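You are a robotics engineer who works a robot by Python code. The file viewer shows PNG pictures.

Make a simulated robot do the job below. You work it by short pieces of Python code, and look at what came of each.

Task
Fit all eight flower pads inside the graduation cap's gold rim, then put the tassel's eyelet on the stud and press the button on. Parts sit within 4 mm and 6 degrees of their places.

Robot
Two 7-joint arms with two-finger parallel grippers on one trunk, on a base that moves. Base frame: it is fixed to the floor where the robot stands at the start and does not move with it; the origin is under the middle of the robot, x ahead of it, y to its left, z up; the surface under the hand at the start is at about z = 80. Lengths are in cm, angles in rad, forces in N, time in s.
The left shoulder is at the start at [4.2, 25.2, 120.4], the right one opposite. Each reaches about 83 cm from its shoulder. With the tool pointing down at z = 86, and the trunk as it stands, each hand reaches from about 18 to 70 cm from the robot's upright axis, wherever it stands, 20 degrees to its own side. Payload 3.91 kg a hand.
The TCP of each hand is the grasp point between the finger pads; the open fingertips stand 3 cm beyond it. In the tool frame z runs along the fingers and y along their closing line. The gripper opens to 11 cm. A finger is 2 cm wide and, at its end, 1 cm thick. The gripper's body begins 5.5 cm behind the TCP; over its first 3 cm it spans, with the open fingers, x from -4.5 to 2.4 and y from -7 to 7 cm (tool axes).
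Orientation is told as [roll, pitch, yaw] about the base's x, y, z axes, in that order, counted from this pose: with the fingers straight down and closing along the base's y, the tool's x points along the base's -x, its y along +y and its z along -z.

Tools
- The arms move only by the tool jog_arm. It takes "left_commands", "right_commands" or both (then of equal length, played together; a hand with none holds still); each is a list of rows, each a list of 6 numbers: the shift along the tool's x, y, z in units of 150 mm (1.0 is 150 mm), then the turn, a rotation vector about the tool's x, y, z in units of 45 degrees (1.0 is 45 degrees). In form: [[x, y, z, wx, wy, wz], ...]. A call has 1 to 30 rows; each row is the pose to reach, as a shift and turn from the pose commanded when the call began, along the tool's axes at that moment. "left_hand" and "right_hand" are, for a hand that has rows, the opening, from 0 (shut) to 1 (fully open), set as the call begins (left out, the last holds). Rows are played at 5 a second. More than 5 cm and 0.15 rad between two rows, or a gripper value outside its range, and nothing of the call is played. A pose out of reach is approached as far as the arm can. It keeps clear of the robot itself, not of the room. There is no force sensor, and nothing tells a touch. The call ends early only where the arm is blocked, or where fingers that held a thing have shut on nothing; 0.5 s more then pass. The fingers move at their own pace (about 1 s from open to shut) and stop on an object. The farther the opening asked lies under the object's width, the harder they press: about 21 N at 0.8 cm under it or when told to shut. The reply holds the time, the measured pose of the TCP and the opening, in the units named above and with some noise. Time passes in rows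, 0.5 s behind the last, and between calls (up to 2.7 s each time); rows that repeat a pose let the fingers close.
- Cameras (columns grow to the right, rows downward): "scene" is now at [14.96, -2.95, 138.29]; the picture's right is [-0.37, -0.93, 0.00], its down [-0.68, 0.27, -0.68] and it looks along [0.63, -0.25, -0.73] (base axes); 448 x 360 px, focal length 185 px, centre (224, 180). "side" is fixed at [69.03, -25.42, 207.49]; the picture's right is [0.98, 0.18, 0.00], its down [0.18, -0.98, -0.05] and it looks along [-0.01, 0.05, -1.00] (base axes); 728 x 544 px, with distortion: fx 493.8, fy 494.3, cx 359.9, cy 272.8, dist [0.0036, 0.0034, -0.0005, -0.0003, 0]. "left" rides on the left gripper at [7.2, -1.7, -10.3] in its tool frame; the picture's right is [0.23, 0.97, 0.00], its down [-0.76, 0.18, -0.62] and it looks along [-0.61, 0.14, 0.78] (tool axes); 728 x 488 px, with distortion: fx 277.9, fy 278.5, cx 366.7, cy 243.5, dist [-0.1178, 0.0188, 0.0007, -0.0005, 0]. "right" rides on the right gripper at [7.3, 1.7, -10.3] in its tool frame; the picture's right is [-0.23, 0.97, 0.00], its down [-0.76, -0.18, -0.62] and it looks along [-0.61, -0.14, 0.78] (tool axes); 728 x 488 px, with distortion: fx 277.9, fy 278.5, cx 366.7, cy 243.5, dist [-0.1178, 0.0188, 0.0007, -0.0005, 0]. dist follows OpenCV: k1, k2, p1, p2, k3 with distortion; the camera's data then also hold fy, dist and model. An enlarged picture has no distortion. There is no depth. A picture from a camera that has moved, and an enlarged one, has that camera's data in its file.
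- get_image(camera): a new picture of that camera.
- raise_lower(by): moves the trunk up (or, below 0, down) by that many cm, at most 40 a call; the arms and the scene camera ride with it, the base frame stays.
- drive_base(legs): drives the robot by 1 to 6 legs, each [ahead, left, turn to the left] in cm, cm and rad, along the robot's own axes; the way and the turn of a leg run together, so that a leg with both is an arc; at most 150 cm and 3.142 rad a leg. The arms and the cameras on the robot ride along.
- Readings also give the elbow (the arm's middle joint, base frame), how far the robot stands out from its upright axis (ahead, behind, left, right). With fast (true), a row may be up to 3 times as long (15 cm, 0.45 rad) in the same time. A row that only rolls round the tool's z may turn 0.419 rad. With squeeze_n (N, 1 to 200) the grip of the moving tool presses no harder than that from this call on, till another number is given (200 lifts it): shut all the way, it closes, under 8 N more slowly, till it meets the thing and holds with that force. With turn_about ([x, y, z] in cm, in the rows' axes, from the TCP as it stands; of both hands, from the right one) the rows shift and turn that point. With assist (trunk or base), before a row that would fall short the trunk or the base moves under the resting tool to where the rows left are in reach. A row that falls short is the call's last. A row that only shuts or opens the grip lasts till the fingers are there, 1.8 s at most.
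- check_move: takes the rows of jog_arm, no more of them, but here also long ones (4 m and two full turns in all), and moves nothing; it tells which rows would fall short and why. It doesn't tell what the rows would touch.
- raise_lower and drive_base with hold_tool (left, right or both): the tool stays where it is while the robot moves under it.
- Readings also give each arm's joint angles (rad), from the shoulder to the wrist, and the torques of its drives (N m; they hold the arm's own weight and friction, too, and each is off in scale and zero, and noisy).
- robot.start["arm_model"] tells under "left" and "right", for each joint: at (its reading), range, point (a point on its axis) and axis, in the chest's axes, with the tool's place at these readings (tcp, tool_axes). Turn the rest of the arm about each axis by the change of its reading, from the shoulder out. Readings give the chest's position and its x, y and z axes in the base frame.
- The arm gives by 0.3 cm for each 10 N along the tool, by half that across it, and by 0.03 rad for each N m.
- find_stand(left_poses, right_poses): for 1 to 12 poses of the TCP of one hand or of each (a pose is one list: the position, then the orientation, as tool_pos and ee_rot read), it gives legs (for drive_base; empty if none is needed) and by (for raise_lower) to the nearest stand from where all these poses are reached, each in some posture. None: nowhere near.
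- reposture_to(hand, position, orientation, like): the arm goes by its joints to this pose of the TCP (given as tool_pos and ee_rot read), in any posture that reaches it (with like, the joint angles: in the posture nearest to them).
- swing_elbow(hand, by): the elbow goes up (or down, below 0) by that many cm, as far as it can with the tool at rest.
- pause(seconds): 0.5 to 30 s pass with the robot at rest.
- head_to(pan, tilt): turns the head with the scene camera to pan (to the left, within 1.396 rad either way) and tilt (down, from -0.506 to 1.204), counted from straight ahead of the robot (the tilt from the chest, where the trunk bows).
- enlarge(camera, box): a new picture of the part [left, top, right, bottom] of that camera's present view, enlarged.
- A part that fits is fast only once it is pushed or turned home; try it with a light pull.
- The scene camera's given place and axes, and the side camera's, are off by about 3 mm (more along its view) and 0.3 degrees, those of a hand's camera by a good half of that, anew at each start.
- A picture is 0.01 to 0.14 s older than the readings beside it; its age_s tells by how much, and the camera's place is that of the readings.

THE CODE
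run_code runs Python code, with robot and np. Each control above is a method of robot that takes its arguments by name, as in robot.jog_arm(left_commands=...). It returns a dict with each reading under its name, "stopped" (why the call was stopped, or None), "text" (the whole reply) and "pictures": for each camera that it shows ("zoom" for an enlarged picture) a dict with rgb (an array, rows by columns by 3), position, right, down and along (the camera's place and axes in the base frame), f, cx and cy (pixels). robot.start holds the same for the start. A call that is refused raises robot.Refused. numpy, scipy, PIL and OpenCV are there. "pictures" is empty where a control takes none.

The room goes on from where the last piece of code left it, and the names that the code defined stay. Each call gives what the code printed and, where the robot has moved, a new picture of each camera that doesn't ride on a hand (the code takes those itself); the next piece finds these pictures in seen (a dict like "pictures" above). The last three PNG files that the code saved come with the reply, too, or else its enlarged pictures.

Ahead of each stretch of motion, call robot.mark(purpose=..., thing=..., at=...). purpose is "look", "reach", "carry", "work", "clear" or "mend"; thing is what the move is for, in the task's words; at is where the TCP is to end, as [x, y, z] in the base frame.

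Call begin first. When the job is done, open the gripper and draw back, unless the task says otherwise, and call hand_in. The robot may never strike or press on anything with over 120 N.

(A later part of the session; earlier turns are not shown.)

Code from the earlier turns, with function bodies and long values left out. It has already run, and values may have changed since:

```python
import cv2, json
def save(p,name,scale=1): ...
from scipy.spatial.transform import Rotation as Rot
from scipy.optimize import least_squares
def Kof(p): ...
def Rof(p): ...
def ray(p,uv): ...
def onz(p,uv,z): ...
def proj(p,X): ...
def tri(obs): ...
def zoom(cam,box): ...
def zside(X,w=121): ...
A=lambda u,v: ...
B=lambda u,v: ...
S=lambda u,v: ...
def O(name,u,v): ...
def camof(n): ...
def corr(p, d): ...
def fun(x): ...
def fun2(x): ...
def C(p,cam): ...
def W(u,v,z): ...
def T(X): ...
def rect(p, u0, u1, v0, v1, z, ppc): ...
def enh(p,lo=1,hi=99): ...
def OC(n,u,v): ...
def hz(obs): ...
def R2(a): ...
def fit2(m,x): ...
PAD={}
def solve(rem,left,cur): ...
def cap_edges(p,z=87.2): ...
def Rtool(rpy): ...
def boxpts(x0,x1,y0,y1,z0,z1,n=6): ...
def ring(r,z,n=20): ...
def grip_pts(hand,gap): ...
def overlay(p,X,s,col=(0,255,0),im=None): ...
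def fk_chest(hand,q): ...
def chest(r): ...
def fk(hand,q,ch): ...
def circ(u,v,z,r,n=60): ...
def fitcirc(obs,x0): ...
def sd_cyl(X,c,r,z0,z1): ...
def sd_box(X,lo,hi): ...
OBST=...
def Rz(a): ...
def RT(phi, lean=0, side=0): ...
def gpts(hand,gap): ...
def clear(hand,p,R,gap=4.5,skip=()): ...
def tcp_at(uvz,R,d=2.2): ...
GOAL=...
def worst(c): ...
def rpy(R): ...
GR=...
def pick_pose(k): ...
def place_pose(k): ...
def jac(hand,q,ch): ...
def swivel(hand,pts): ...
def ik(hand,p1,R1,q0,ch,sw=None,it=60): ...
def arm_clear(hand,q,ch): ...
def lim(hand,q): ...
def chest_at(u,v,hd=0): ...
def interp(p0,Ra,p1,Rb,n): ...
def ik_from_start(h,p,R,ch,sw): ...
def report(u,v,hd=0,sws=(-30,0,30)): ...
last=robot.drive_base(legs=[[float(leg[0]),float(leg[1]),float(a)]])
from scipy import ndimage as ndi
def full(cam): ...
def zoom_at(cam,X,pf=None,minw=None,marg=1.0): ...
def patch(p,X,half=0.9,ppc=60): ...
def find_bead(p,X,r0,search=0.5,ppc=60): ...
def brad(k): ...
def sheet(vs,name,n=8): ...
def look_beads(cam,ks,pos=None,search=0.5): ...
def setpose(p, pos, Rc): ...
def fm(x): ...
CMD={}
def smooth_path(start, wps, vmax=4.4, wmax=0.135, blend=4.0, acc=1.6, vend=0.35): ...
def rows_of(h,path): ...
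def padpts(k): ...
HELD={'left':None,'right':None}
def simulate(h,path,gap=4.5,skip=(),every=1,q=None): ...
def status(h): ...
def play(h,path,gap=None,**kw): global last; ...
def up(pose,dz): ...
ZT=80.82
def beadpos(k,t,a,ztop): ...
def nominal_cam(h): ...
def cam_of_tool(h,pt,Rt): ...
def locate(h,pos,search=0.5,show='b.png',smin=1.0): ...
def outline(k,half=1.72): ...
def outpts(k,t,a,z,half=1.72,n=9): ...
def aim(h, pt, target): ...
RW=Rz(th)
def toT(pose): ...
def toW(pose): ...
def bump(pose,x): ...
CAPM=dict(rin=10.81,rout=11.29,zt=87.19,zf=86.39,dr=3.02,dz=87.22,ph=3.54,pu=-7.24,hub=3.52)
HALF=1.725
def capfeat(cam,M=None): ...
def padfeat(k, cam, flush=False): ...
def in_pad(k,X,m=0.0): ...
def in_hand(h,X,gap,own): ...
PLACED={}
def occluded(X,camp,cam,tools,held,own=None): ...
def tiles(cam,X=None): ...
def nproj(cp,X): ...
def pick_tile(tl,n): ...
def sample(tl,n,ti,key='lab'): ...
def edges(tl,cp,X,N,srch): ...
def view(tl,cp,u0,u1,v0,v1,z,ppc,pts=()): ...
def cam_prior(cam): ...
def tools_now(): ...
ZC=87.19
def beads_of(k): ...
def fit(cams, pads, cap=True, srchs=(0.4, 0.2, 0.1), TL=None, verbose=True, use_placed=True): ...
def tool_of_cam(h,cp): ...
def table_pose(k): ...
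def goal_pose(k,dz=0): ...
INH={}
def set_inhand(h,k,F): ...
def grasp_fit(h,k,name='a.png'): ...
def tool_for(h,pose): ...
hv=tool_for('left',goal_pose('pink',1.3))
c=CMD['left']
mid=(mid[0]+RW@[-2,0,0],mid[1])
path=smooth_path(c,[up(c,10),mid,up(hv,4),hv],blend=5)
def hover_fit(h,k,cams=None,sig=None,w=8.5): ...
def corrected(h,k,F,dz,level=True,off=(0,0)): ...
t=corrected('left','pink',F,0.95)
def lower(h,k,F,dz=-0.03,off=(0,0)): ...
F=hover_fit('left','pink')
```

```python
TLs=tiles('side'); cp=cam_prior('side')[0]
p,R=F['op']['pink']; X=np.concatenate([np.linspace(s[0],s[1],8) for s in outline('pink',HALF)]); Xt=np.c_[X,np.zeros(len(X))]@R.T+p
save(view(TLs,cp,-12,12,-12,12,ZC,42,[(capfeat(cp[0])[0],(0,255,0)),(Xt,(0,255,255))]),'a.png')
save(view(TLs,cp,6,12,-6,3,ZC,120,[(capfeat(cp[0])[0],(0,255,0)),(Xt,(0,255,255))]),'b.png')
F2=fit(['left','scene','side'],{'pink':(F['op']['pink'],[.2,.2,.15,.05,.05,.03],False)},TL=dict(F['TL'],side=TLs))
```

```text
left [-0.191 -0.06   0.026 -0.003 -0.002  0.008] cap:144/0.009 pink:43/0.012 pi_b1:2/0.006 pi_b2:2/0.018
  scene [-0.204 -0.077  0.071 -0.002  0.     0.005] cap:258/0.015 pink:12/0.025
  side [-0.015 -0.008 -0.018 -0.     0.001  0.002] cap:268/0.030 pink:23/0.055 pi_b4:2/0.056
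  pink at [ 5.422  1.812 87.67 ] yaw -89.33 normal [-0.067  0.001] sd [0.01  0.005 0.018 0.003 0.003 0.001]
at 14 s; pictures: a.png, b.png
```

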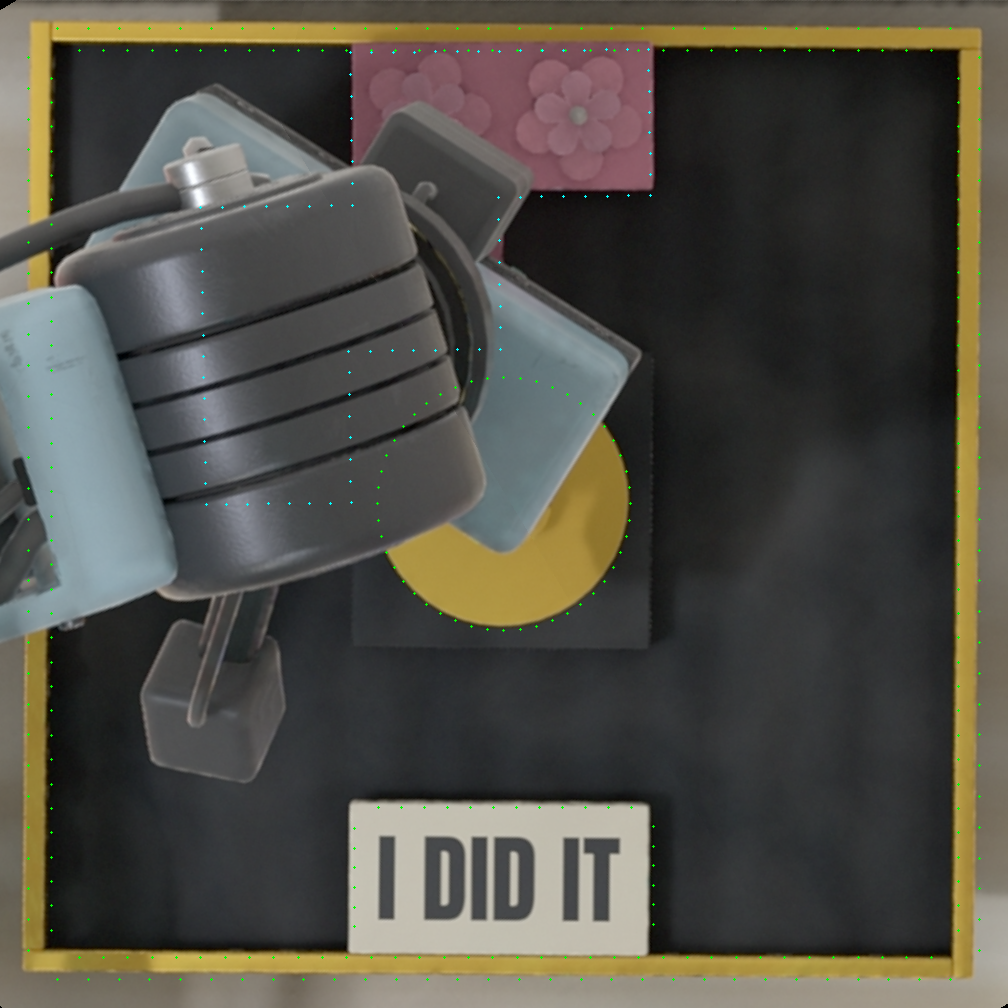

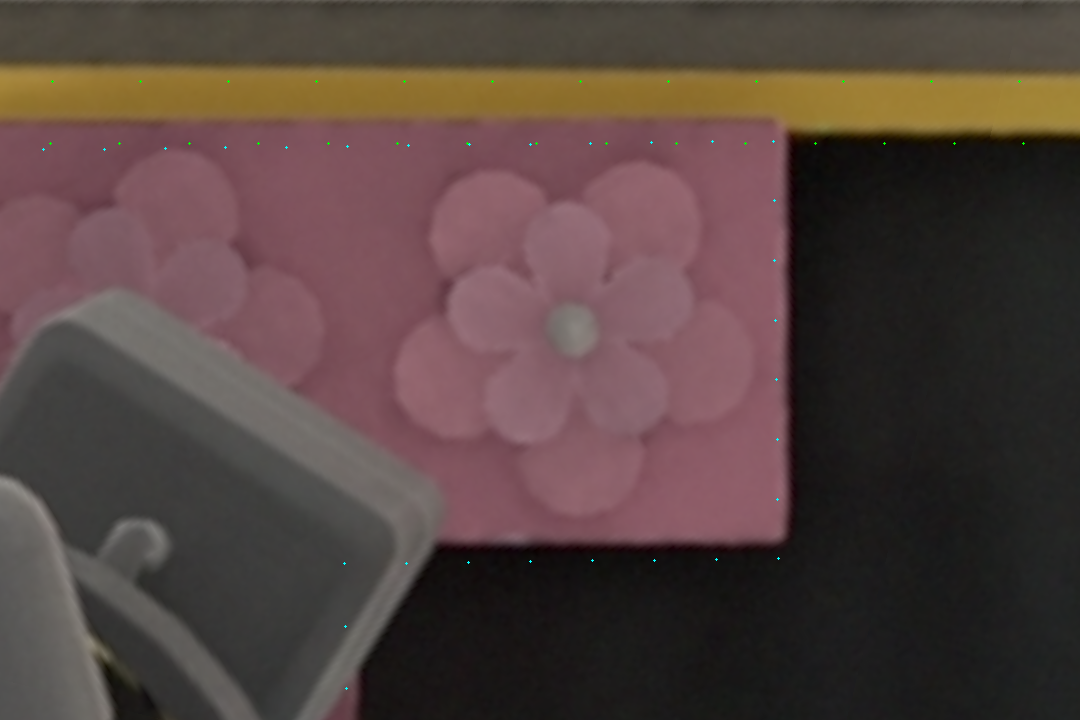

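```python
CAP=(np.zeros(3),np.eye(3)); PIV=np.array([0,0,ZC])
def comp(a,b): return a[0]+a[1]@b[0],a[1]@b[1]
def inv(a): return -a[1].T@a[0],a[1].T
def occluded(X,camp,cam,tools,objs,own=None):
    d=camp-X; Ld=np.linalg.norm(d,axis=1); d/=Ld[:,None]; s=np.r_[np.arange(0.12,4,0.08),np.arange(4,45,0.25)]
    S_=(X[:,None]+d[:,None]*np.minimum(s[None,:],Ld[:,None])[...,None]).reshape(-1,3); o=np.zeros(len(S_),bool)
    for h,(p,R) in tools.items():
        o|=in_hand(h,(S_-p)@R,last[h+'_finger_gap'],h==cam)
        if cam in('side','scene'):
            w=p-19*R[:,2]; e=T(last[h+'_elbow']); a=(e-w)/np.linalg.norm(e-w); t=np.clip((S_-w)@a,0,30); o|=np.linalg.norm(S_-w-t[:,None]*a,axis=1)<np.where(t>6,7,5.6)
    for k,(p,R) in objs.items():
        if k!='cap': o|=in_pad(k,(S_-p)@R,-0.01 if k==own else 0.04 if k in PLACED else 0.12)
    o|=(np.hypot(S_[:,0],S_[:,1])<0.6)&(S_[:,2]<89.5)&(S_[:,2]>87)
    return o.reshape(len(X),-1).any(1)
def fit(cams,pads,cap=True,srchs=(0.4,0.2,0.1),TL=None,verbose=True,use_placed=True,capsig=(.2,.2,.01,.001,.001,.02)):
    TL=TL or {c:tiles(c) for c in cams}; pri={c:cam_prior(c) for c in cams}; tl_=tools_now(); nc=len(cams); names=list(pads); x=np.zeros(6*nc+6*len(names)+6)
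    sig=np.concatenate([pri[c][1]*(0.2 if c=='side' else 1) for c in cams]+[np.array(pads[k][1]) for k in names]+[np.array(capsig)])
    def poses(x):
        cp_=comp(bump((CAP[0]+CAP[1]@PIV,CAP[1]),x[-6:]),(-PIV,np.eye(3)))
        o={k:comp(cp_,v) for k,v in PLACED.items()}; o.update({k:bump(pads[k][0],x[6*nc+6*i:]) for i,k in enumerate(names)}); o['cap']=cp_
        return {c:bump(pri[c][0],x[6*j:]) for j,c in enumerate(cams)},o
    for srch in srchs:
        cps,ops=poses(x); G=[]
        for c in cams:
            cp=cps[c]; se=0.03 if c in('left','right') else 0.05; sb=0.01 if c in('left','right') else 0.012
            if cap:
                p,R=ops['cap']; X,N,tag=capfeat(R.T@(cp[0]-p)); Xw=X@R.T+p; ok,a,nn=edges(TL[c],cp,Xw,N@R.T,min(srch,0.3)); ok&=~occluded(Xw,cp[0],c,tl_,ops)
                for k in ops:
                    if k!='cap' and ops[k][0][2]<ZC+0.7: Y=(Xw+0.4*N@R.T-ops[k][0])@ops[k][1]; Y[:,2]=-0.4; ok&=~in_pad(k,Y,0.15)
                G.append((c,'cap','e',X[ok],a[ok],nn[ok],se))
            for k in names+([k for k in PLACED if k not in names] if cap and use_placed else []):
                p,R=ops[k]
                if k in names and not pads[k][2]:
                    X,N=padfeat(k,R.T@(cp[0]-p)); Xw=X@R.T+p; ok,a,nn=edges(TL[c],cp,Xw,N@R.T,min(srch,0.2)); ok&=~occluded(Xw+0.02*N@R.T,cp[0],c,tl_,ops,k); ok&=(Xw[:,2]>ZC-0.15)|(not cap)
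                    if srch<0.3: G.append((c,k,'e',X[ok],a[ok],nn[ok],se))
                for b,Xb in beads_of(k).items():
                    Xw=R@Xb+p; ti,m=pick_tile(TL[c],nproj(cp,Xw[None]))
                    if m[0]<12 or occluded(Xw+np.array([[.12,0,.05],[-.12,0,.05],[0,.12,.05],[0,-.12,.05]]),cp[0],c,tl_,ops,k).any(): continue
                    z=TL[c][ti[0]]; uv,s,vis=find_bead(setpose(z,*cp),Xw,brad(b),max(srch,0.2))
                    if not s>(0.8 if k=='white' else 1.2): continue
                    a=(uv-[z['cx'],z['cy']])/z['f']; dep=(Xw-cp[0])@cp[1][:,2]
                    G.append((c,k,b,np.array([Xb,Xb]),np.array([a,a]),np.eye(2)*dep,(sb if k in names else 0.015)*(2 if k=='white' else 1)))
        G=[g for g in G if len(g[3])]
        def res(x):
            cps,ops=poses(x); return [((nproj(cps[c],X@ops[k][1].T+ops[k][0])-a)*nn).sum(1)/s for c,k,t,X,a,nn,s in G]
        for it in range(8):
            r=np.concatenate(res(x)); J=np.stack([(np.concatenate(res(x+np.eye(len(x))[i]*sig[i]*1e-3))-r)/1e-3 for i in range(len(x))],1)
            w=1/(1+(r/(1.5*(4 if it<2 else 1)))**2); x=x+sig*np.linalg.solve(J.T@(J*w[:,None])+np.eye(len(x)),-J.T@(w*r)-x/sig)
    cps,ops=poses(x); sd_=np.sqrt(np.diag(np.linalg.inv(J.T@(J*w[:,None])+np.eye(len(x)))))*sig
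    if verbose:
        for j,c in enumerate(cams):
            print(' ',c,x[6*j:6*j+6],' '.join('%s:%d/%.3f'%(g[1] if g[2]=='e' else g[2],len(r),np.median(np.abs(r))*g[6]) for g,r in zip(G,res(x)) if g[0]==c))
        if cap: print('  cap at',ops['cap'][0]+ops['cap'][1]@PIV,'turn deg',np.degrees(Rot.from_matrix(ops['cap'][1]).as_rotvec()))
        for i,k in enumerate(names):
            e=Rot.from_matrix(ops[k][1]).as_euler('zyx',degrees=True); print('  %s at'%k,ops[k][0],'yaw %.2f'%e[0],'normal',ops[k][1][:2,2],'sd',sd_[6*nc+6*i:][:6])
    pts={c:[(g[3]@ops[g[1]][1].T+ops[g[1]][0],(0,255,0)) for g in G if g[0]==c] for c in cams}
    return dict(TL=TL,cp=cps,op=ops,pts=pts,G=G,res=res(x))
def goal_rel(k,dz=0): return np.r_[GOAL[k][0],ZC+dz],Rz(np.radians(GOAL[k][1]))
def goal_pose(k,dz=0): return comp(CAP,goal_rel(k,dz))
def tell(k,F):
    p,R=comp(inv(F['op']['cap']),F['op'][k]); g=goal_rel(k)
    X=np.concatenate([[s[0],s[1]] for s in outline(k,HALF)]); X=np.c_[X,np.full(len(X),-0.8)]; d=(X@R.T+p)-(X@g[1].T+g[0])
    print('  %s offset'%k,p-g[0],'yaw %.2f'%np.degrees(Rot.from_matrix(R@g[1].T).as_rotvec()[2]),'corners',d[:,:2].min(0),d[:,:2].max(0),'bottom above floor',d[:,2].min().round(2),d[:,2].max().round(2))
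F2=fit(['left','scene','side'],{'pink':(F['op']['pink'],[.2,.2,.15,.05,.05,.03],False)},TL=F2['TL'],capsig=(.2,.2,.1,.02,.02,.02)); tell('pink',F2)
for g,r in zip(F2['G'],F2['res']):
    if g[1]=='pink': print(g[0],g[2],[(tuple(np.round(a,1).tolist()),round(float(b*g[6]),3)) for a,b in zip(g[3],r)][::2 if g[2]=='e' else 1])
for z in F2['TL']['left']: print(z['f'],z['cx'],z['cy'],z['rgb'].shape)
```

```text
left [ 0.015 -0.025  0.096  0.     0.001  0.   ] cap:140/0.008 pink:44/0.014 pi_b1:2/0.007 pi_b2:2/0.014
  scene [-0.034  0.009  0.072  0.    -0.    -0.   ] cap:241/0.012 pink:12/0.030
  side [ 0. -0. -0. -0. -0.  0.] cap:241/0.009 pink:24/0.026 pi_b4:2/0.009
  cap at [ 0.116  0.046 87.236] turn deg [ 0.169  0.273 -0.485]
  pink at [ 5.585  1.811 87.643] yaw -89.77 normal [-0.069 -0.002] sd [0.013 0.01  0.04  0.004 0.004 0.002]
  pink offset [0.052 0.013 0.428] yaw 0.72 corners [ 0.041 -0.055] [0.173 0.079] bottom above floor 0.03 0.83
left e [((-1.6, -1.7, 0.0), -0.012), ((-0.8, -1.7, 0.0), -0.036), ((0.2, -1.7, 0.0), -0.005), ((-5.3, 1.5, 0.0), -0.009), ((-5.3, 0.6, 0.0), -0.013), ((-5.3, -0.3, 0.0), -0.016), ((-5.3, -1.1, 0.0), -0.02), ((-2.8, 1.7, 0.0), -0.011), ((-3.8, 1.7, 0.0), -0.009), ((-4.6, 1.7, 0.0), -0.003), ((-1.9, -5.1, 0.0), -0.031), ((-1.9, -4.2, 0.0), -0.038), ((-1.9, -3.3, 0.0), -0.04), ((-1.9, -2.4, 0.0), -0.044), ((-5.3, -2.0, 0.0), -0.02), ((-5.3, -2.9, 0.0), -0.026), ((-5.3, -3.8, 0.0), -0.028), ((-5.3, -4.7, 0.0), -0.029), ((1.6, 5.3, 0.0), 0.01), ((0.7, 5.3, 0.0), 0.016), ((3.3, 5.3, 0.0), -0.011), ((2.5, 5.3, 0.0), 0.002)]
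left pi_b1 [((-3.6, -3.6, 0.2), -0.01), ((-3.6, -3.6, 0.2), -0.003)]
left pi_b2 [((-3.6, 0.0, 0.2), -0.0), ((-3.6, 0.0, 0.2), 0.028)]
scene e [((-5.1, 1.7, 0.0), 0.028), ((-1.9, -4.6, 0.0), -0.031), ((-5.1, -5.3, 0.0), -0.03), ((-4.2, -5.3, 0.0), -0.036), ((-3.4, -5.3, 0.0), -0.033), ((-2.5, -5.3, 0.0), -0.018)]
side e [((-1.7, 5.1, 0.0), -0.017), ((1.6, 5.3, 0.0), -0.026), ((0.7, 5.3, 0.0), -0.026), ((-0.2, 5.3, 0.0), -0.026), ((-1.1, 5.3, 0.0), -0.029), ((5.3, 3.0, -0.8), -0.054), ((5.3, 3.8, -0.8), -0.058), ((5.3, 4.7, -0.8), -0.055), ((5.1, 5.3, 0.0), -0.023), ((4.2, 5.3, 0.0), -0.025), ((3.3, 5.3, 0.0), -0.023), ((2.5, 5.3, 0.0), -0.022)]
side pi_b4 [((3.6, 3.6, 0.2), 0.006), ((3.6, 3.6, 0.2), -0.012)]
630.5 1018.2 673.4 (485, 728, 3)
655.0 598.2 677.1 (485, 728, 3)
655.3 143.1 677.1 (485, 728, 3)
627.0 -276.2 672.5 (485, 728, 3)
631.0 1015.6 277.6 (485, 728, 3)
765.7 616.5 279.8 (485, 728, 3)
767.0 126.7 279.7 (485, 728, 3)
628.5 -274.0 277.4 (485, 728, 3)
at 14 s; pictures: none, as the robot has not moved
```

```python
HALF=1.74; CAPM.update(rin=10.87,ph=3.55)
_fb=find_bead
def find_bead(p,X,r0,search=0.5,ppc=60):
    uv0,s,vis=_fb(p,X,r0,search,ppc)
    if not np.all(np.isfinite(uv0)): return uv0,0,vis
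    X1=p['position']+ray(p,uv0)[0]*np.linalg.norm(X-p['position']); im,uv=patch(p,X1,0.4,100); lab=cv2.cvtColor(im.astype(np.float32)/255,cv2.COLOR_RGB2Lab)
    if np.linalg.norm(lab[...,1:],axis=2).mean()<12: return uv0,s,vis
    lab[...,0]*=0.3; an=np.linspace(0,2*np.pi,40,endpoint=False); rr=np.arange(r0-0.08,r0+0.08,0.005)*100
    pr=np.stack([ndi.map_coordinates(lab[...,c],[40+np.outer(np.sin(an),rr),40+np.outer(np.cos(an),rr)],order=1) for c in range(3)],-1)
    g=np.linalg.norm(ndi.gaussian_filter1d(pr,2.5,axis=1,order=1),axis=2); e=rr[g.argmax(1)]; pts=np.c_[e*np.cos(an),e*np.sin(an)]
    f=least_squares(lambda x:np.r_[np.linalg.norm(pts-x[:2],axis=1)-x[2],(x[2]-r0*100)/2],[0,0,r0*100],loss='cauchy',f_scale=0.7).x
    return np.array([ndi.map_coordinates(uv[...,k],[[40+f[1]],[40+f[0]]],order=1)[0] for k in(0,1)]),s,vis
def hover_fit(h,k,cams=None,sig=None,w=8.5,tilt=0.001):
    global CAP
    tp=toT(nominal_cam(h)[1:]); pose=comp(tp,INH[h]); cams=cams or [h,'side','scene']
    F=fit(cams,{k:(pose,sig or [.2,.2,.15,.03,.03,.03],False)},capsig=(.1,.1,tilt*8,tilt,tilt,.01)); set_inhand(h,k,F); u,v=GOAL[k][0]; tell(k,F); CAP=flat(F['op']['cap'])
    save(np.concatenate([view(F['TL'][c],F['cp'][c],u-w,u+w,v-w,v+w,ZC,42,F['pts'][c]) for c in cams[:2]],1),'a.png'); return F
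def flat(c):
    m=c[0]+c[1]@PIV; return np.r_[m[:2],0],Rz(Rot.from_matrix(c[1]).as_rotvec()[2])
F2=fit(['left','scene','side'],{'pink':(F['op']['pink'],[.2,.2,.15,.05,.05,.03],False)},TL=F2['TL'],capsig=(.2,.2,.1,.02,.02,.02)); tell('pink',F2)
set_inhand('left','pink',F2); CAP=flat(F2['op']['cap'])
t=toT(tool_for('left',goal_pose('pink',1.05))); t=toW((t[0]-np.array([-0.15,0,0.0]),Rot.from_rotvec([0.003,0.001,0.005]).as_matrix()@t[1]))
print(T(t[0])-T(CMD['left'][0]),Rot.from_matrix(RW.T@t[1]@CMD['left'][1].T@RW).as_rotvec())
robot.mark(purpose='mend',thing='pink flower pad',at=t[0].tolist())
play('left',[up(CMD['left'],0.6),t,t])
F=hover_fit('left','pink')
```

```text
left [ 0.009 -0.026  0.104  0.     0.001  0.   ] cap:140/0.007 pink:43/0.010 pi_b1:2/0.005 pi_b2:2/0.012
  scene [-0.031  0.009  0.07  -0.    -0.    -0.   ] cap:242/0.011 pink:12/0.017
  side [ 0. -0. -0. -0. -0.  0.] cap:241/0.008 pink:25/0.012 pi_b4:2/0.005
  cap at [ 0.114  0.045 87.248] turn deg [ 0.176  0.26  -0.48 ]
  pink at [ 5.584  1.809 87.654] yaw -89.79 normal [-0.066  0.002] sd [0.013 0.01  0.04  0.004 0.004 0.002]
  pink offset [0.053 0.01  0.425] yaw 0.70 corners [ 0.04  -0.061] [0.169 0.074] bottom above floor 0.02 0.83
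  in hand [0.115 0.018 3.273] [ 1.455 -2.646 -0.049] tool vs cmd [-0.158 -0.011  0.545] [ 0.001 -0.003 -0.006]
[ 0.153 -0.025  1.152] [ 0.007  0.063 -0.014]
left t 14.9 stopped None at [ 5.399  1.887 91.51 ] err [-0.084 -0.136  0.009] [-0.002 -0.004 -0.003] gap 2.58 
   q [1.745, -0.119, -1.674, 1.073, 1.421, -1.309, 0.649] sw -0 elbow [-10.2  31.  115.1] tau [18.98, -2.09, 7.21, 0.95, -0.29, 0.17, 0.23] chest [34.12, 5.64, 121.07]
  left [-0.133  0.041  0.068 -0.003  0.001  0.   ] cap:150/0.008 pink:60/0.007 pi_b1:2/0.003 pi_b2:2/0.009
  side [ 0.    -0.    -0.001 -0.    -0.    -0.   ] cap:232/0.007 pink:26/0.013 pi_b4:2/0.004
  scene [-0.085  0.021  0.057 -0.    -0.001 -0.   ] cap:252/0.012 pink:48/0.011 pi_b1:2/0.009
  cap at [ 0.111  0.048 87.192] turn deg [ 0.03   0.119 -0.471]
  pink at [ 5.569  1.74  88.271] yaw -90.20 normal [-0.006 -0.006] sd [0.011 0.01  0.019 0.004 0.003 0.001]
  in hand [0.112 0.036 3.296] [ 1.452 -2.644 -0.042] tool vs cmd [-0.138 -0.077  0.054] [-0.002 -0.005 -0.002]
  pink offset [ 0.042 -0.063  1.09 ] yaw 0.27 corners [ 0.023 -0.084] [ 0.074 -0.033] bottom above floor 1.05 1.14
at 15 s; pictures: scene, side, a.png
```

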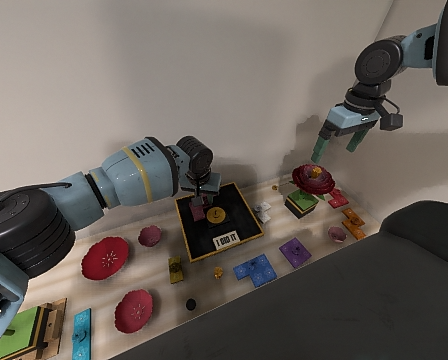

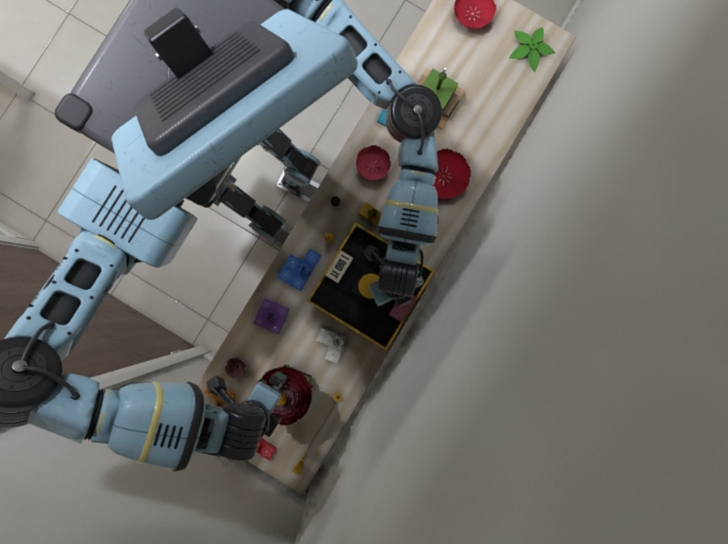

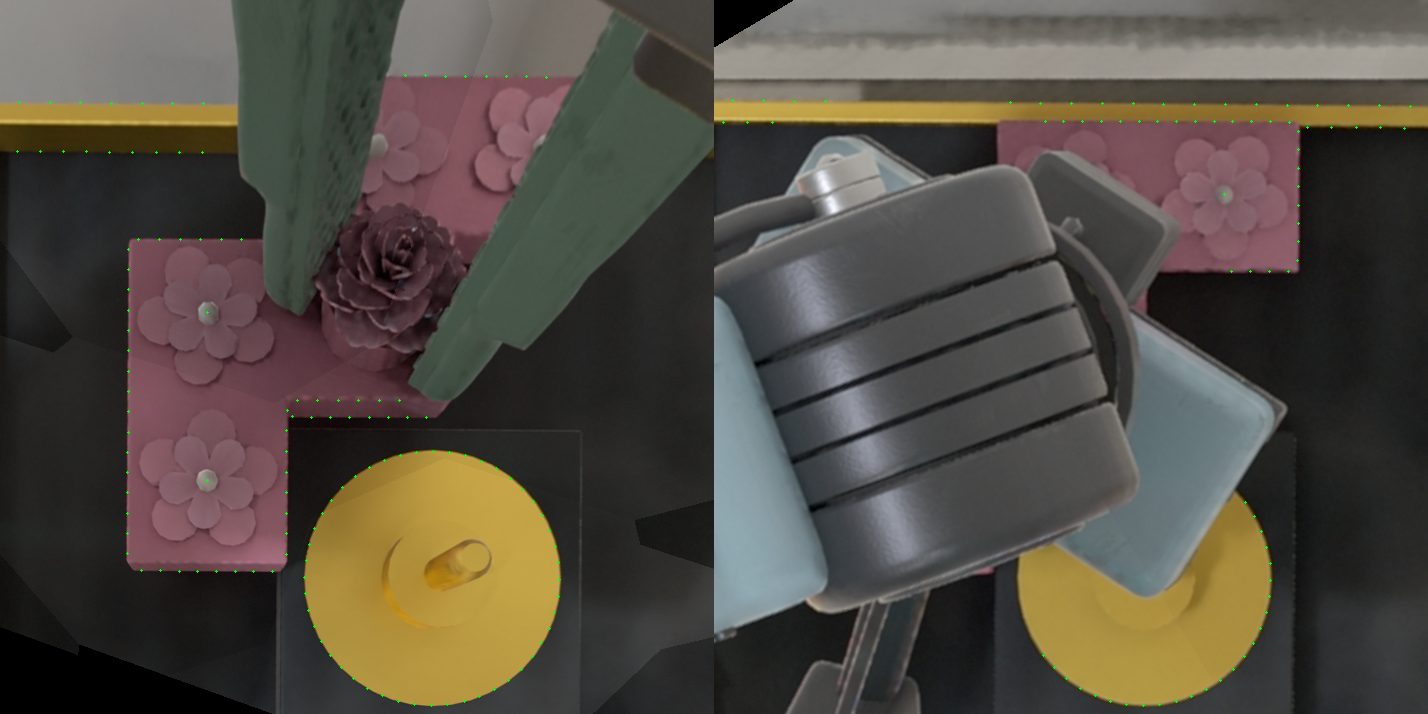

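```python
for cams in(['left'],['left','scene'],['side','scene']):
    Fx=fit(cams,{'pink':(F['op']['pink'],[.2,.2,.15,.03,.03,.03],False)},TL=F['TL'],verbose=False); print(cams,end=''); tell('pink',Fx)
def lower(h,k,F,dz=-0.02,off=(0,0),n=3,level=True):
    t=corrected(h,k,F,dz,off=off,level=level); d=CMD[h][0][2]-t[0][2]
    play(h,[up(t,d*s) for s in np.linspace(0.85,0,n)])
robot.mark(purpose='carry',thing='pink flower pad',at=tool_for('left',goal_pose('pink'))[0].tolist())
lower('left','pink',F,0.6,n=4)
F=hover_fit('left','pink')
```

```text
['left']  pink offset [ 0.019 -0.067  1.141] yaw 0.13 corners [ 0.009 -0.078] [ 0.033 -0.054] bottom above floor 1.13 1.16
['left', 'scene']  pink offset [ 0.026 -0.063  1.113] yaw 0.23 corners [ 0.01  -0.082] [ 0.053 -0.039] bottom above floor 1.08 1.16
['side', 'scene']  pink offset [ 0.051 -0.066  1.054] yaw 0.26 corners [ 0.027 -0.093] [ 0.075 -0.045] bottom above floor 1.03 1.08
left t 16.0 stopped None at [ 5.399  1.941 90.93 ] err [-0.062 -0.165 -0.09 ] [ 0.002 -0.002  0.004] gap 2.58 
   q [1.733, -0.117, -1.672, 1.065, 1.422, -1.306, 0.637] sw -1 elbow [ -9.8  30.9 114.9] tau [18.15, -2.92, 7.13, 0.75, -0.22, 0.26, 0.14] chest [34.13, 5.65, 121.08]
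  left [-0.104  0.076  0.061 -0.003 -0.    -0.001] cap:148/0.008 pink:44/0.011 pi_b1:2/0.004 pi_b2:2/0.009
  side [ 0.    -0.    -0.001 -0.    -0.    -0.   ] cap:231/0.007 pink:13/0.021 pi_b4:2/0.009
  scene [-0.085  0.021  0.058 -0.    -0.001 -0.   ] cap:254/0.013 pink:17/0.026 pi_b1:2/0.014
  cap at [ 0.111  0.047 87.192] turn deg [ 0.039  0.119 -0.476]
  pink at [ 5.538  1.834 87.812] yaw -90.22 normal [ 0.004 -0.   ] sd [0.013 0.01  0.022 0.004 0.003 0.002]
  in hand [0.114 0.028 3.281] [ 1.452 -2.644 -0.044] tool vs cmd [-0.107 -0.047  0.063] [-0.001 -0.001  0.003]
  pink offset [0.01  0.033 0.631] yaw 0.25 corners [-0.015  0.009] [0.032 0.056] bottom above floor 0.62 0.64
at 16 s; pictures: scene, side, a.png
```

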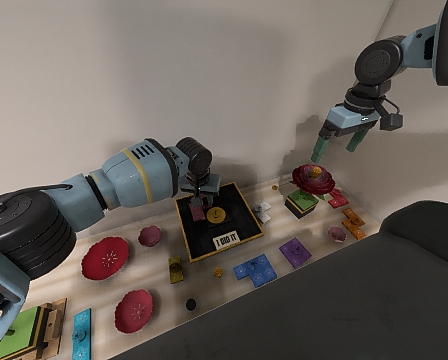

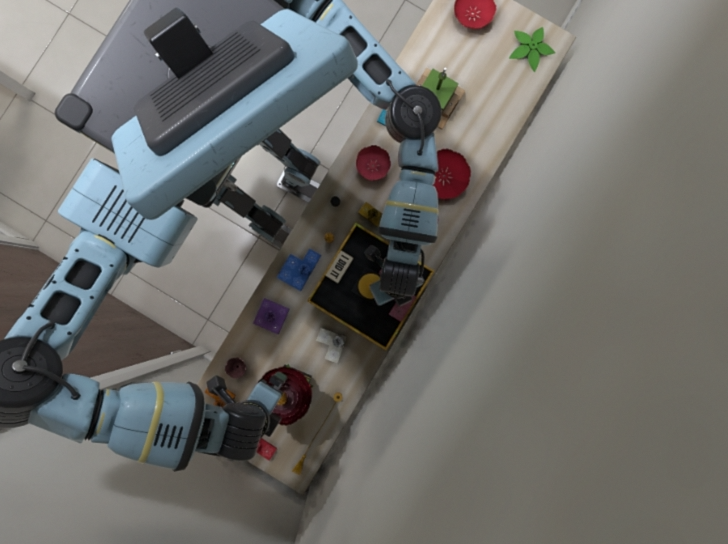

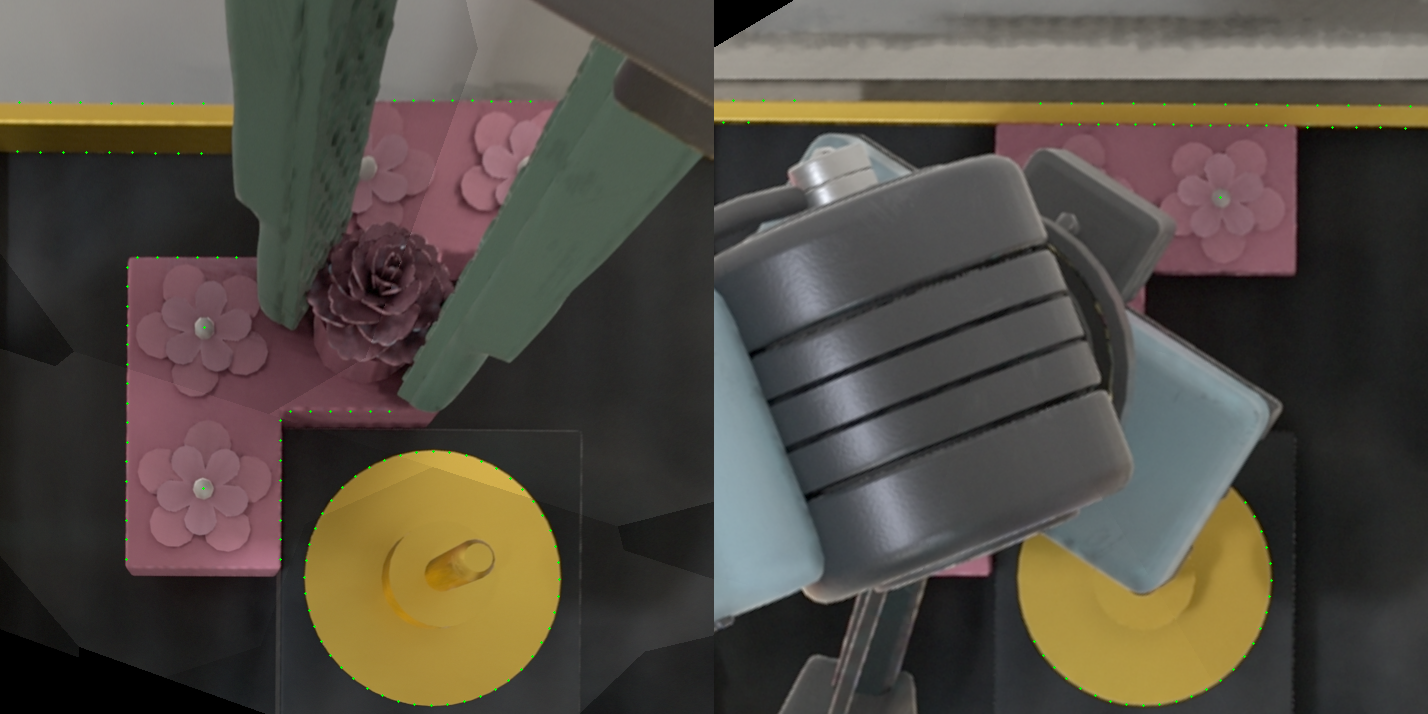

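```python
lower('left','pink',F,0.0,n=3)
F=hover_fit('left','pink')
```

```text
left t 16.9 stopped None at [ 5.474  1.97  90.49 ] err [ 0.024 -0.105  0.092] [ 0.004 -0.002  0.001] gap 2.58 
   q [1.745, -0.12, -1.702, 1.061, 1.443, -1.285, 0.632] sw 1 elbow [-10.   30.6 114.9] tau [17.21, -3.11, 5.93, 0.51, -0.1, 0.23, 0.16] chest [34.2, 5.64, 120.99]
  left [-0.125  0.169 -0.035 -0.003 -0.001 -0.   ] cap:150/0.010 pink:44/0.007 pi_b1:2/0.006 pi_b2:2/0.009
  side [ 0.    -0.    -0.001 -0.    -0.    -0.   ] cap:232/0.007 pink:21/0.051 pi_b4:2/0.030
  scene [-0.078  0.023  0.046 -0.    -0.001  0.   ] cap:253/0.012 pink:18/0.012 pi_b1:2/0.025
  cap at [ 0.112  0.045 87.193] turn deg [ 0.05   0.117 -0.482]
  pink at [ 5.553  1.856 87.208] yaw -90.60 normal [-0.005 -0.006] sd [0.015 0.011 0.024 0.004 0.003 0.002]
  in hand [0.098 0.05  3.32 ] [ 1.451 -2.646 -0.031] tool vs cmd [-0.111 -0.002  0.118] [ 0.001 -0.003 -0.   ]
  pink offset [0.026 0.057 0.024] yaw -0.11 corners [0.021 0.05 ] [0.042 0.071] bottom above floor -0.0 0.07
at 17 s; pictures: scene, side, a.png
```

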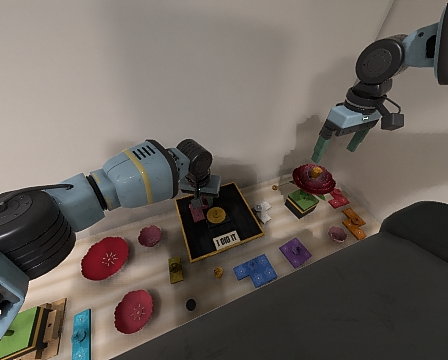

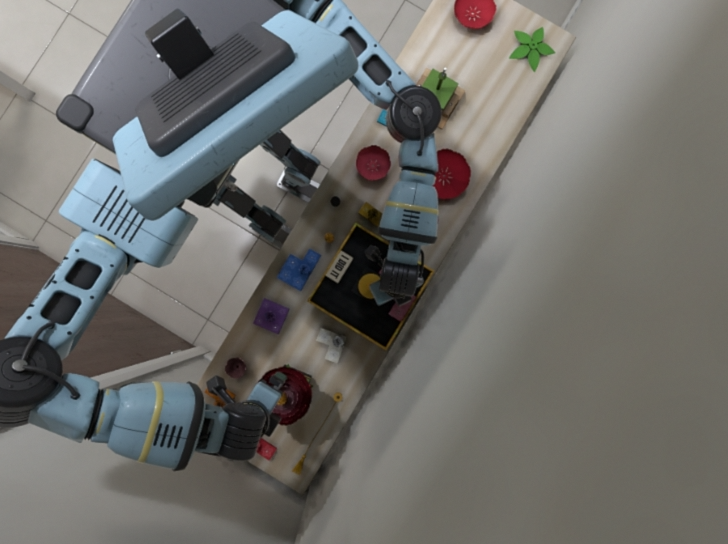

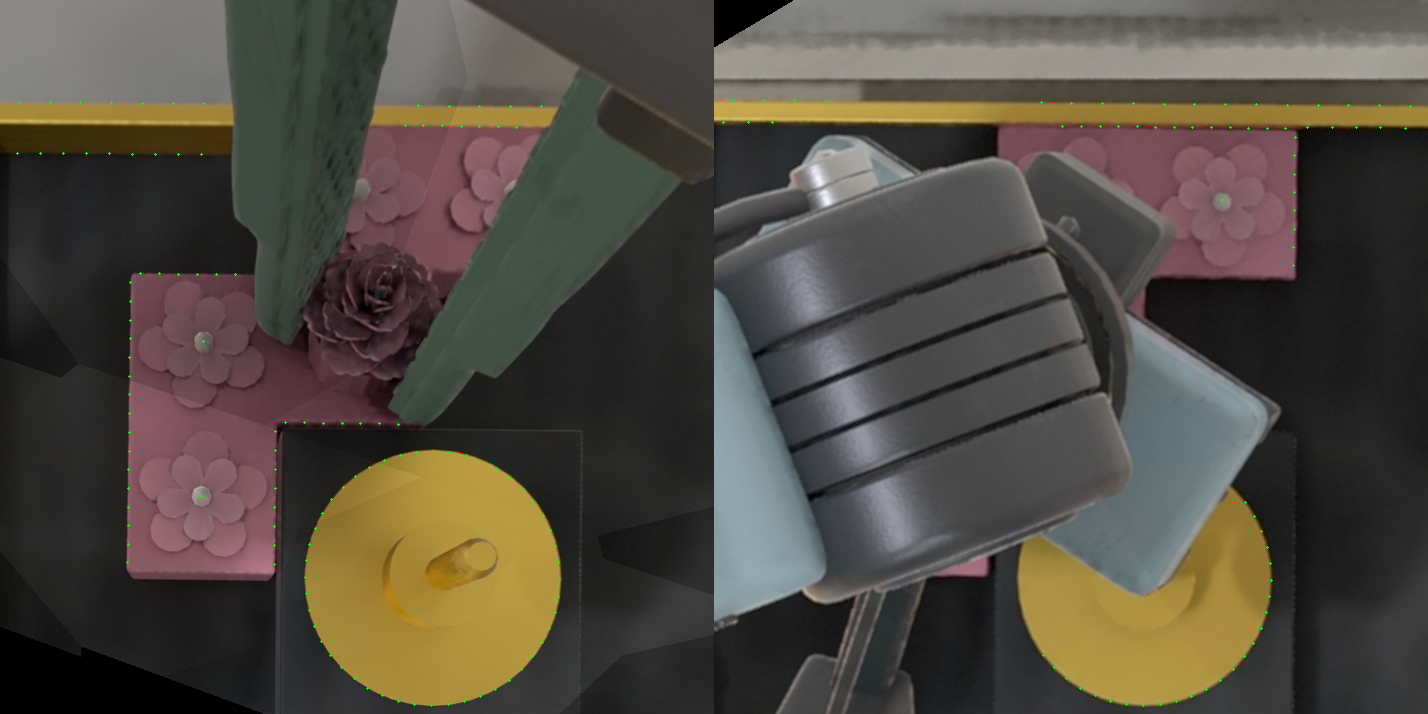

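```python
PLACED['pink']=comp(inv(F['op']['cap']),F['op']['pink']); HELD['left']=None
GR['cyan']=('left',40,16)
pk=pick_pose('cyan'); c=CMD['left']
path=smooth_path(c,[up(c,6),up(pk,10),up(pk,2.6)],blend=4)
q=simulate('left',path,skip=('cap',),every=2); print(q)
pp=place_pose('cyan')
path2=smooth_path(up(pk,2.6),[pk])+smooth_path(pk,[up(pk,11),up(pp,5.5),up(pp,1),pp],blend=4)
ch=chest(last)
for i,(p,R) in enumerate(path2):
    q,e=ik('left',p,R,q,ch)
    if i%2==0 or i==len(path2)-1: print(T(p).round(1),'j%d %.2f'%lim('left',q),worst(clear('left',p,R,4.5,('cap',))),worst(arm_clear('left',q,ch)),e<1e-3)
print(q)
```

```text
0 [ 5.5  2.1 91.4] sw 1 j2 0.29 | hand back 4.4 | arm back 7.4 |  
2 [ 3.9  4.7 96.2] sw 2 j2 0.41 | hand back 6.4 | arm back 8.4 |  
4 [-0.3 12.  95.8] sw 4 j6 0.63 | hand bowl3 8.3 | arm back 12.2 |  
6 [-4.4 19.3 95.3] sw 5 j4 0.50 | hand bowl3 8.0 | arm rod 15.5 |  
8 [-8.6 26.7 94.8] sw 6 j4 0.25 | hand bowl1 6.9 | arm rod 15.3 |  
10 [-12.8  34.   94.4] sw 6 j4 0.05 | hand bowl1 6.3 | arm rod 13.1 |  
12 [-16.   39.5  91.6] sw 8 j4 -0.04 | hand rod 3.5 | arm rod 11.4 |  
14 [-16.1  39.7  87.4] sw 10 j4 0.03 | hand rod 2.8 | arm rod 8.4 |  
15 [-16.1  39.7  86.6] sw 10 j4 0.05 | hand rod 2.8 | arm rod 7.9 |  
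left hand would fall short: row 12, 13 (row 12: joint 4 at its end (1 is at the shoulder); short by 1.7 cm and 0.052 rad; another posture of the arm reaches the last pose; with assist the robot looks for a place from which the rows are in reach)
[ 1.685  1.048 -2.005  2.468  0.775 -1.465  2.27 ]
[-16.1  39.7  85.8] j4 0.06 rod 2.8 rod 7.4 True
[-16.1  39.7  84. ] j4 0.10 rod 2.8 rod 6.4 True
[-16.1  39.7  87.6] j4 0.03 rod 2.8 rod 8.6 True
[-15.1  37.7  94.8] j4 -0.05 rod 7.0 rod 13.8 True
[-11.8  30.6  95.2] j4 0.08 bowl1 7.0 rod 14.3 True
[-8.5 23.6 95.3] j4 0.25 bowl1 7.4 rod 15.8 True
[-5.1 16.5 95.5] j4 0.46 bowl3 8.4 rod 16.1 True
[-1.8  9.5 95.6] j2 0.61 bowl3 9.6 back 14.7 True
[ 1.6  2.4 95.8] j2 0.42 back 8.8 back 11.8 True
[ 4.6 -3.9 95.1] j2 0.21 back 5.0 back 9.3 True
[ 5.  -4.9 91.2] j2 0.16 back 4.4 back 9.1 True
[ 5.  -4.9 90.4] j2 0.15 back 4.4 back 9.2 True
[ 1.738 -0.25  -1.733  0.954  1.425 -1.113  0.305]
at 17 s; pictures: scene, side
```

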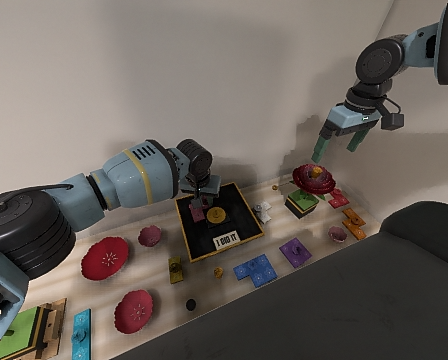

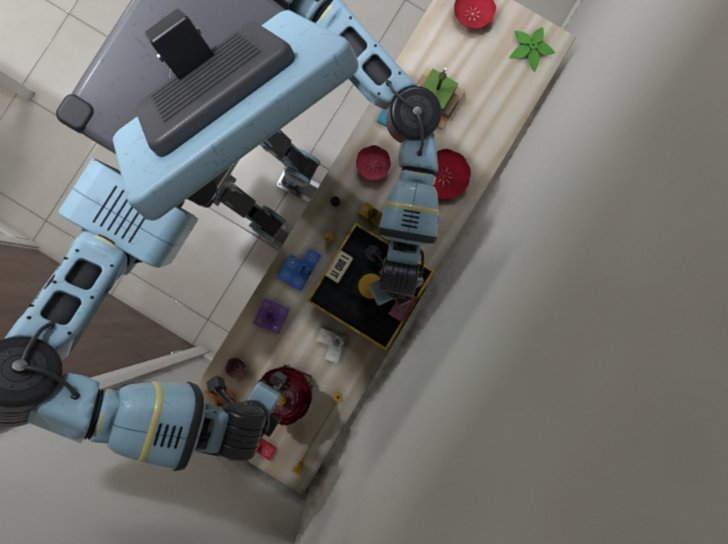

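```python
for phi,lean in[(50,12),(55,14),(60,12),(60,16),(65,14),(70,14),(70,18)]:
    GR['cyan']=('left',phi,lean); pk=pick_pose('cyan'); pp=place_pose('cyan'); q=np.array(last['left_joint angles']); m=[]
    for p,R in smooth_path(c,[up(c,6),up(pk,6.5),pk])+smooth_path(pk,[up(pk,7.5),up(pp,5.5),pp]):
        q,e=ik('left',p,R,q,ch); m.append(q)
    m=np.array(m); print(phi,lean,'q4max %.2f q7max %.2f'%(m[:,3].max(),m[:,6].max()),q,worst(clear('left',*pk)))
```

```text
50 12 q4max 2.48 q7max 2.38 [ 1.734 -0.319 -1.723  0.846  1.425 -1.2    0.436] rod 3.3
55 14 q4max 2.48 q7max 2.50 [ 1.738 -0.297 -1.735  0.908  1.38  -1.176  0.579] rod 3.5
60 12 q4max 2.46 q7max 2.54 [ 1.733 -0.334 -1.726  0.842  1.391 -1.219  0.63 ] rod 3.8
60 16 q4max 2.48 q7max 2.61 [ 1.743 -0.282 -1.749  0.96   1.332 -1.159  0.721] rod 3.8
65 14 q4max 2.46 q7max 2.66 [ 1.738 -0.318 -1.74   0.896  1.347 -1.203  0.771] rod 4.0
70 14 q4max 2.44 q7max 2.73 [ 1.737 -0.331 -1.742  0.885  1.333 -1.218  0.862] rod 4.3
70 18 q4max 2.45 q7max 2.79 [ 1.748 -0.29  -1.768  0.99   1.267 -1.17   0.956] rod 4.2
at 17 s; pictures: none, as the robot has not moved
```

```python
GR['cyan']=('left',65,16); pk=pick_pose('cyan'); pp=place_pose('cyan')
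path=smooth_path(c,[up(c,6),up(pk,6.5),up(pk,2.6)],blend=3.5)
allp=path+smooth_path(up(pk,2.6),[pk])+smooth_path(pk,[up(pk,8),up(pp,5.5),pp],blend=3.5)
r=robot.check_move(left_commands=rows_of('left',allp[::-1][::2][::-1]))['text']; print(r)
simulate('left',path,skip=('cap',),every=2)
def release(h,k,gap=4.4,at=None):
    robot.mark(purpose='clear',thing=k,at=(at if at is not None else up(CMD[h],5)[0]).tolist()); play(h,[CMD[h]],gap=gap); HELD[h]=None
if r.startswith('every'):
    release('left','pink flower pad')
    robot.mark(purpose='reach',thing='cyan flower pad',at=pk[0].tolist()); play('left',path)
    pt,Rt=locate('left',beadpos('cyan',*PAD['cyan'],ZT)); save(full('left'),'a.png')
```

```text
every row is in reach
0 [ 5.5  2.1 91.5] sw 1 j2 0.29 | hand back 4.4 | arm back 7.4 |  
2 [ 4.2  4.3 96. ] sw 2 j2 0.39 | hand back 6.1 | arm back 8.2 |  
4 [ 1.  10.  95.2] sw 4 j2 0.57 | hand bowl3 8.5 | arm back 11.1 |  
6 [-2.3 15.6 94.3] sw 5 j6 0.59 | hand bowl3 6.6 | arm back 14.0 |  
8 [-5.5 21.3 93.4] sw 6 j4 0.47 | hand bowl3 6.4 | arm rod 14.4 |  
10 [-8.7 27.  92.5] sw 6 j4 0.30 | hand bowl1 4.4 | arm rod 13.8 |  
12 [-12.   32.7  91.6] sw 6 j4 0.16 | hand bowl1 3.8 | arm rod 11.3 |  
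14 [-14.9  37.8  90.7] sw 7 j4 0.07 | hand rod 5.2 | arm rod 10.4 |  
16 [-15.9  39.5  87.4] sw 8 j4 0.09 | hand rod 4.0 | arm rod 8.0 |  
17 [-15.9  39.5  86.6] sw 8 j4 0.11 | hand rod 4.0 | arm rod 7.5 |  
every row is in reach
left t 17.4 stopped None at [ 5.453  1.941 90.47 ] err [ 0.003 -0.135  0.072] [-0.004  0.002 -0.001] gap 4.32 
   q [1.744, -0.117, -1.698, 1.066, 1.443, -1.279, 0.632] sw 1 elbow [-10.2  30.9 114.8] tau [16.29, -1.85, 7.11, -0.03, -0.11, 0.09, 0.05] chest [34.2, 5.62, 120.99]
left t 21.5 stopped None at [-16.009  39.569  86.62 ] err [-0.136  0.042  0.005] [ 0.003  0.001 -0.006] gap 4.38 
   q [1.662, 0.983, -1.936, 2.414, 0.916, -1.564, 2.672] sw 8 elbow [-22.3  64.1 114.3] tau [10.18, 0.6, 5.81, 3.38, -0.15, -0.22, 0.19] chest [34.22, 5.63, 120.98]
located: n 1 res 0.0 vs reading [-0.051  0.01   0.009] [ 0.  0. -0.] vs cmd [-0.23   0.029  0.068] [ 0.003  0.002 -0.005]
at 21 s; pictures: scene, side, b.png, a.png
```

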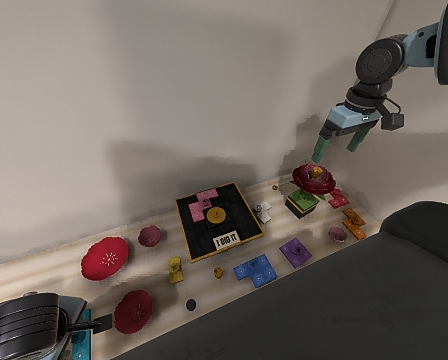

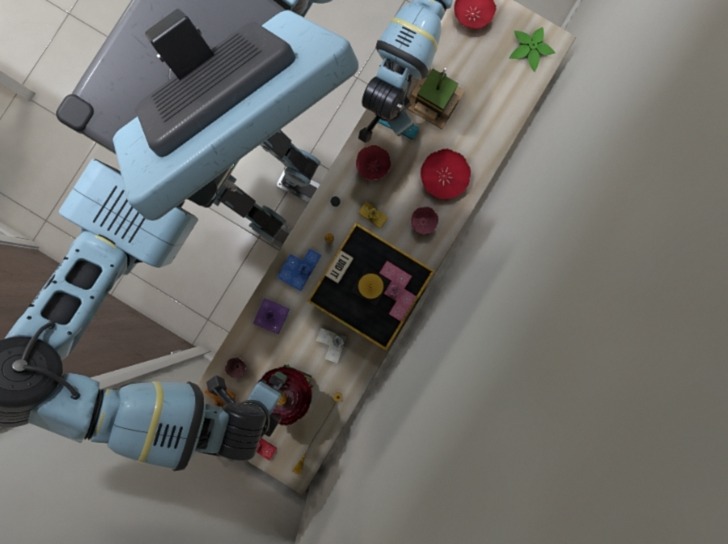

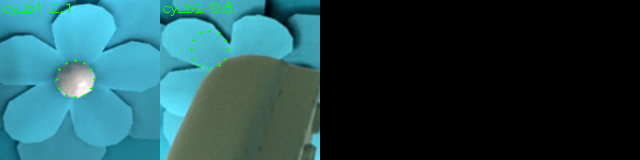

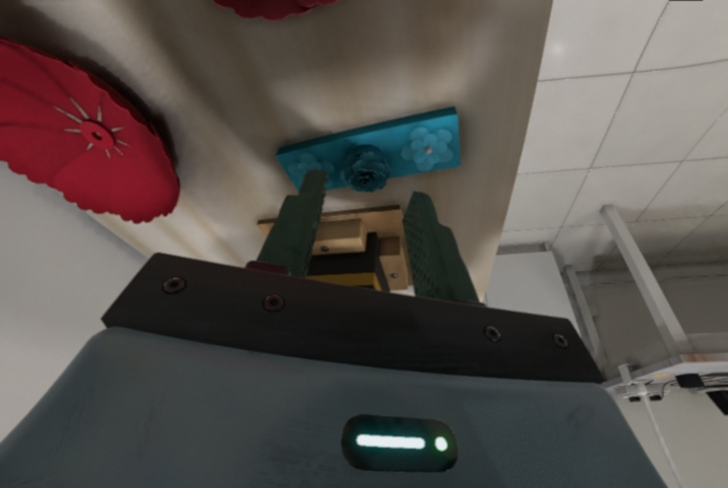

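```python
def survey(ks=None,name='c.png',cams=('side','scene')):
    global CAP
    ks=ks or list(PLACED); F=fit(list(cams),{k:(comp(CAP,PLACED[k]),[.1,.1,.03,.006,.006,.02],True) for k in ks},srchs=(0.3,0.15)); CAP=flat(F['op']['cap'])
    for k in ks:
        tell(k,F); p,R=comp(inv(F['op']['cap']),F['op'][k]); PLACED[k]=(np.r_[p[:2],ZC],Rz(Rot.from_matrix(R).as_euler('zyx')[0]))
    save(view(F['TL']['side'],F['cp']['side'],-12,12,-12,12,ZC,42),name); return F
Fs=survey()
def grip(h,k,pt,target,**kw):
    play(h,smooth_path(CMD[h],[aim(h,pt,target)])); play(h,[CMD[h]],gap=1.3,squeeze_n=15); return grasp_fit(h,k)
F=grip('left','cyan',pt,up(pk,0.12))
hv=tool_for('left',goal_pose('cyan',1.2)); c=CMD['left']
path=smooth_path(c,[up(c,8),up(hv,5),hv],blend=3.5)
OBST['roses']=lambda X:np.min([sd_cyl(X,v[0][:2],1.45,87,89.4) for v in PLACED.values()]+[sd_cyl(X,(0,0),0.5,87,89.4)],axis=0)
simulate('left',path,gap=2.6,every=2)
```

```text
side [ 0.    -0.    -0.001 -0.    -0.    -0.   ] cap:323/0.012 pi_b1:2/0.004 pi_b2:2/0.003 pi_b3:2/0.002 pi_b4:2/0.005
  scene [-0.103  0.018  0.062  0.    -0.001 -0.   ] cap:289/0.012 pi_b1:2/0.005 pi_b2:2/0.005 pi_b3:2/0.004 pi_b4:2/0.001
  cap at [ 0.114  0.054 87.198] turn deg [ 0.043  0.13  -0.456]
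  pink at [ 5.58   1.939 87.181] yaw -90.78 normal [-0.002 -0.002] sd [0.01  0.009 0.017 0.004 0.004 0.001]
  pink offset [ 0.05   0.128 -0.006] yaw -0.33 corners [0.023 0.099] [0.084 0.16 ] bottom above floor -0.03 0.02
left t 22.6 stopped None at [-15.619  39.505  84.09 ] err [0.024 0.007 0.023] [ 0.005  0.001 -0.002] gap 4.38 
   q [1.625, 0.953, -1.976, 2.351, 0.86, -1.515, 2.679] sw 9 elbow [-21.6  63.3 113.4] tau [10.13, 0.02, 5.8, 3.73, -0.28, -0.19, 0.15] chest [34.23, 5.62, 120.98]
left t 23.5 stopped None at [-15.638  39.498  84.11 ] err [ 0.005 -0.     0.043] [ 0.003  0.001 -0.004] gap 2.56 
   q [1.625, 0.953, -1.974, 2.353, 0.862, -1.515, 2.679] sw 9 elbow [-21.6  63.3 113.4] tau [10.07, 0.2, 5.52, 3.07, -0.26, -0.07, 0.14] chest [34.22, 5.62, 120.98]
  left [-0.1   -0.017 -0.077  0.001  0.     0.001] cyan:64/0.007 cy_b1:2/0.017
  cyan at [-15.547  40.088  80.822] yaw 4.33 normal [0.001 0.002] sd [0.08  0.078 0.02  0.003 0.003 0.005]
  in hand [ 0.295 -0.012  3.302] [ 1.455 -2.497 -0.215] tool vs cmd [-0.171  0.011  0.009] [ 0.005  0.003 -0.003]
0 [-15.6  39.5  85.2] sw 9 j4 0.14 | hand rod 4.0 | arm rod 6.6 | held rod 3.8 
2 [-15.2  38.5  91.6] sw 6 j4 0.05 | hand rod 5.2 | arm rod 11.0 | held rod 5.0 
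4 [-11.9  31.4  92.9] sw 5 j4 0.15 | hand bowl1 4.8 | arm rod 12.7 | held bowl1 3.8 
6 [-8.6 24.3 93.6] sw 5 j4 0.31 | hand bowl1 5.5 | arm rod 14.0 | held bowl1 4.6 
8 [-5.3 17.2 94.4] sw 5 j6 0.49 | hand cap 5.4 | arm rod 15.0 | held cap 3.3 
10 [-2.1 10.  95.1] sw 6 j2 0.56 | hand cap 4.7 | arm back 15.1 | held cap 3.8 
12 [ 1.2  2.9 95.8] sw 5 j2 0.38 | hand roses 3.3 | arm back 12.9 | held roses 2.4 
14 [ 4.2 -3.6 96.2] sw 4 j2 0.19 | hand roses 4.1 | arm back 10.8 | held roses 2.7 
16 [ 4.9 -5.1 92.5] sw 3 j2 0.12 | hand cap 2.1 | arm back 10.5 | held roses 0.5 
17 [ 4.9 -5.1 91.6] sw 3 j2 0.12 | hand cap 1.3 | arm back 10.5 | held cap 0.4 
every row is in reach
at 24 s; pictures: scene, side, c.png, a.png
```

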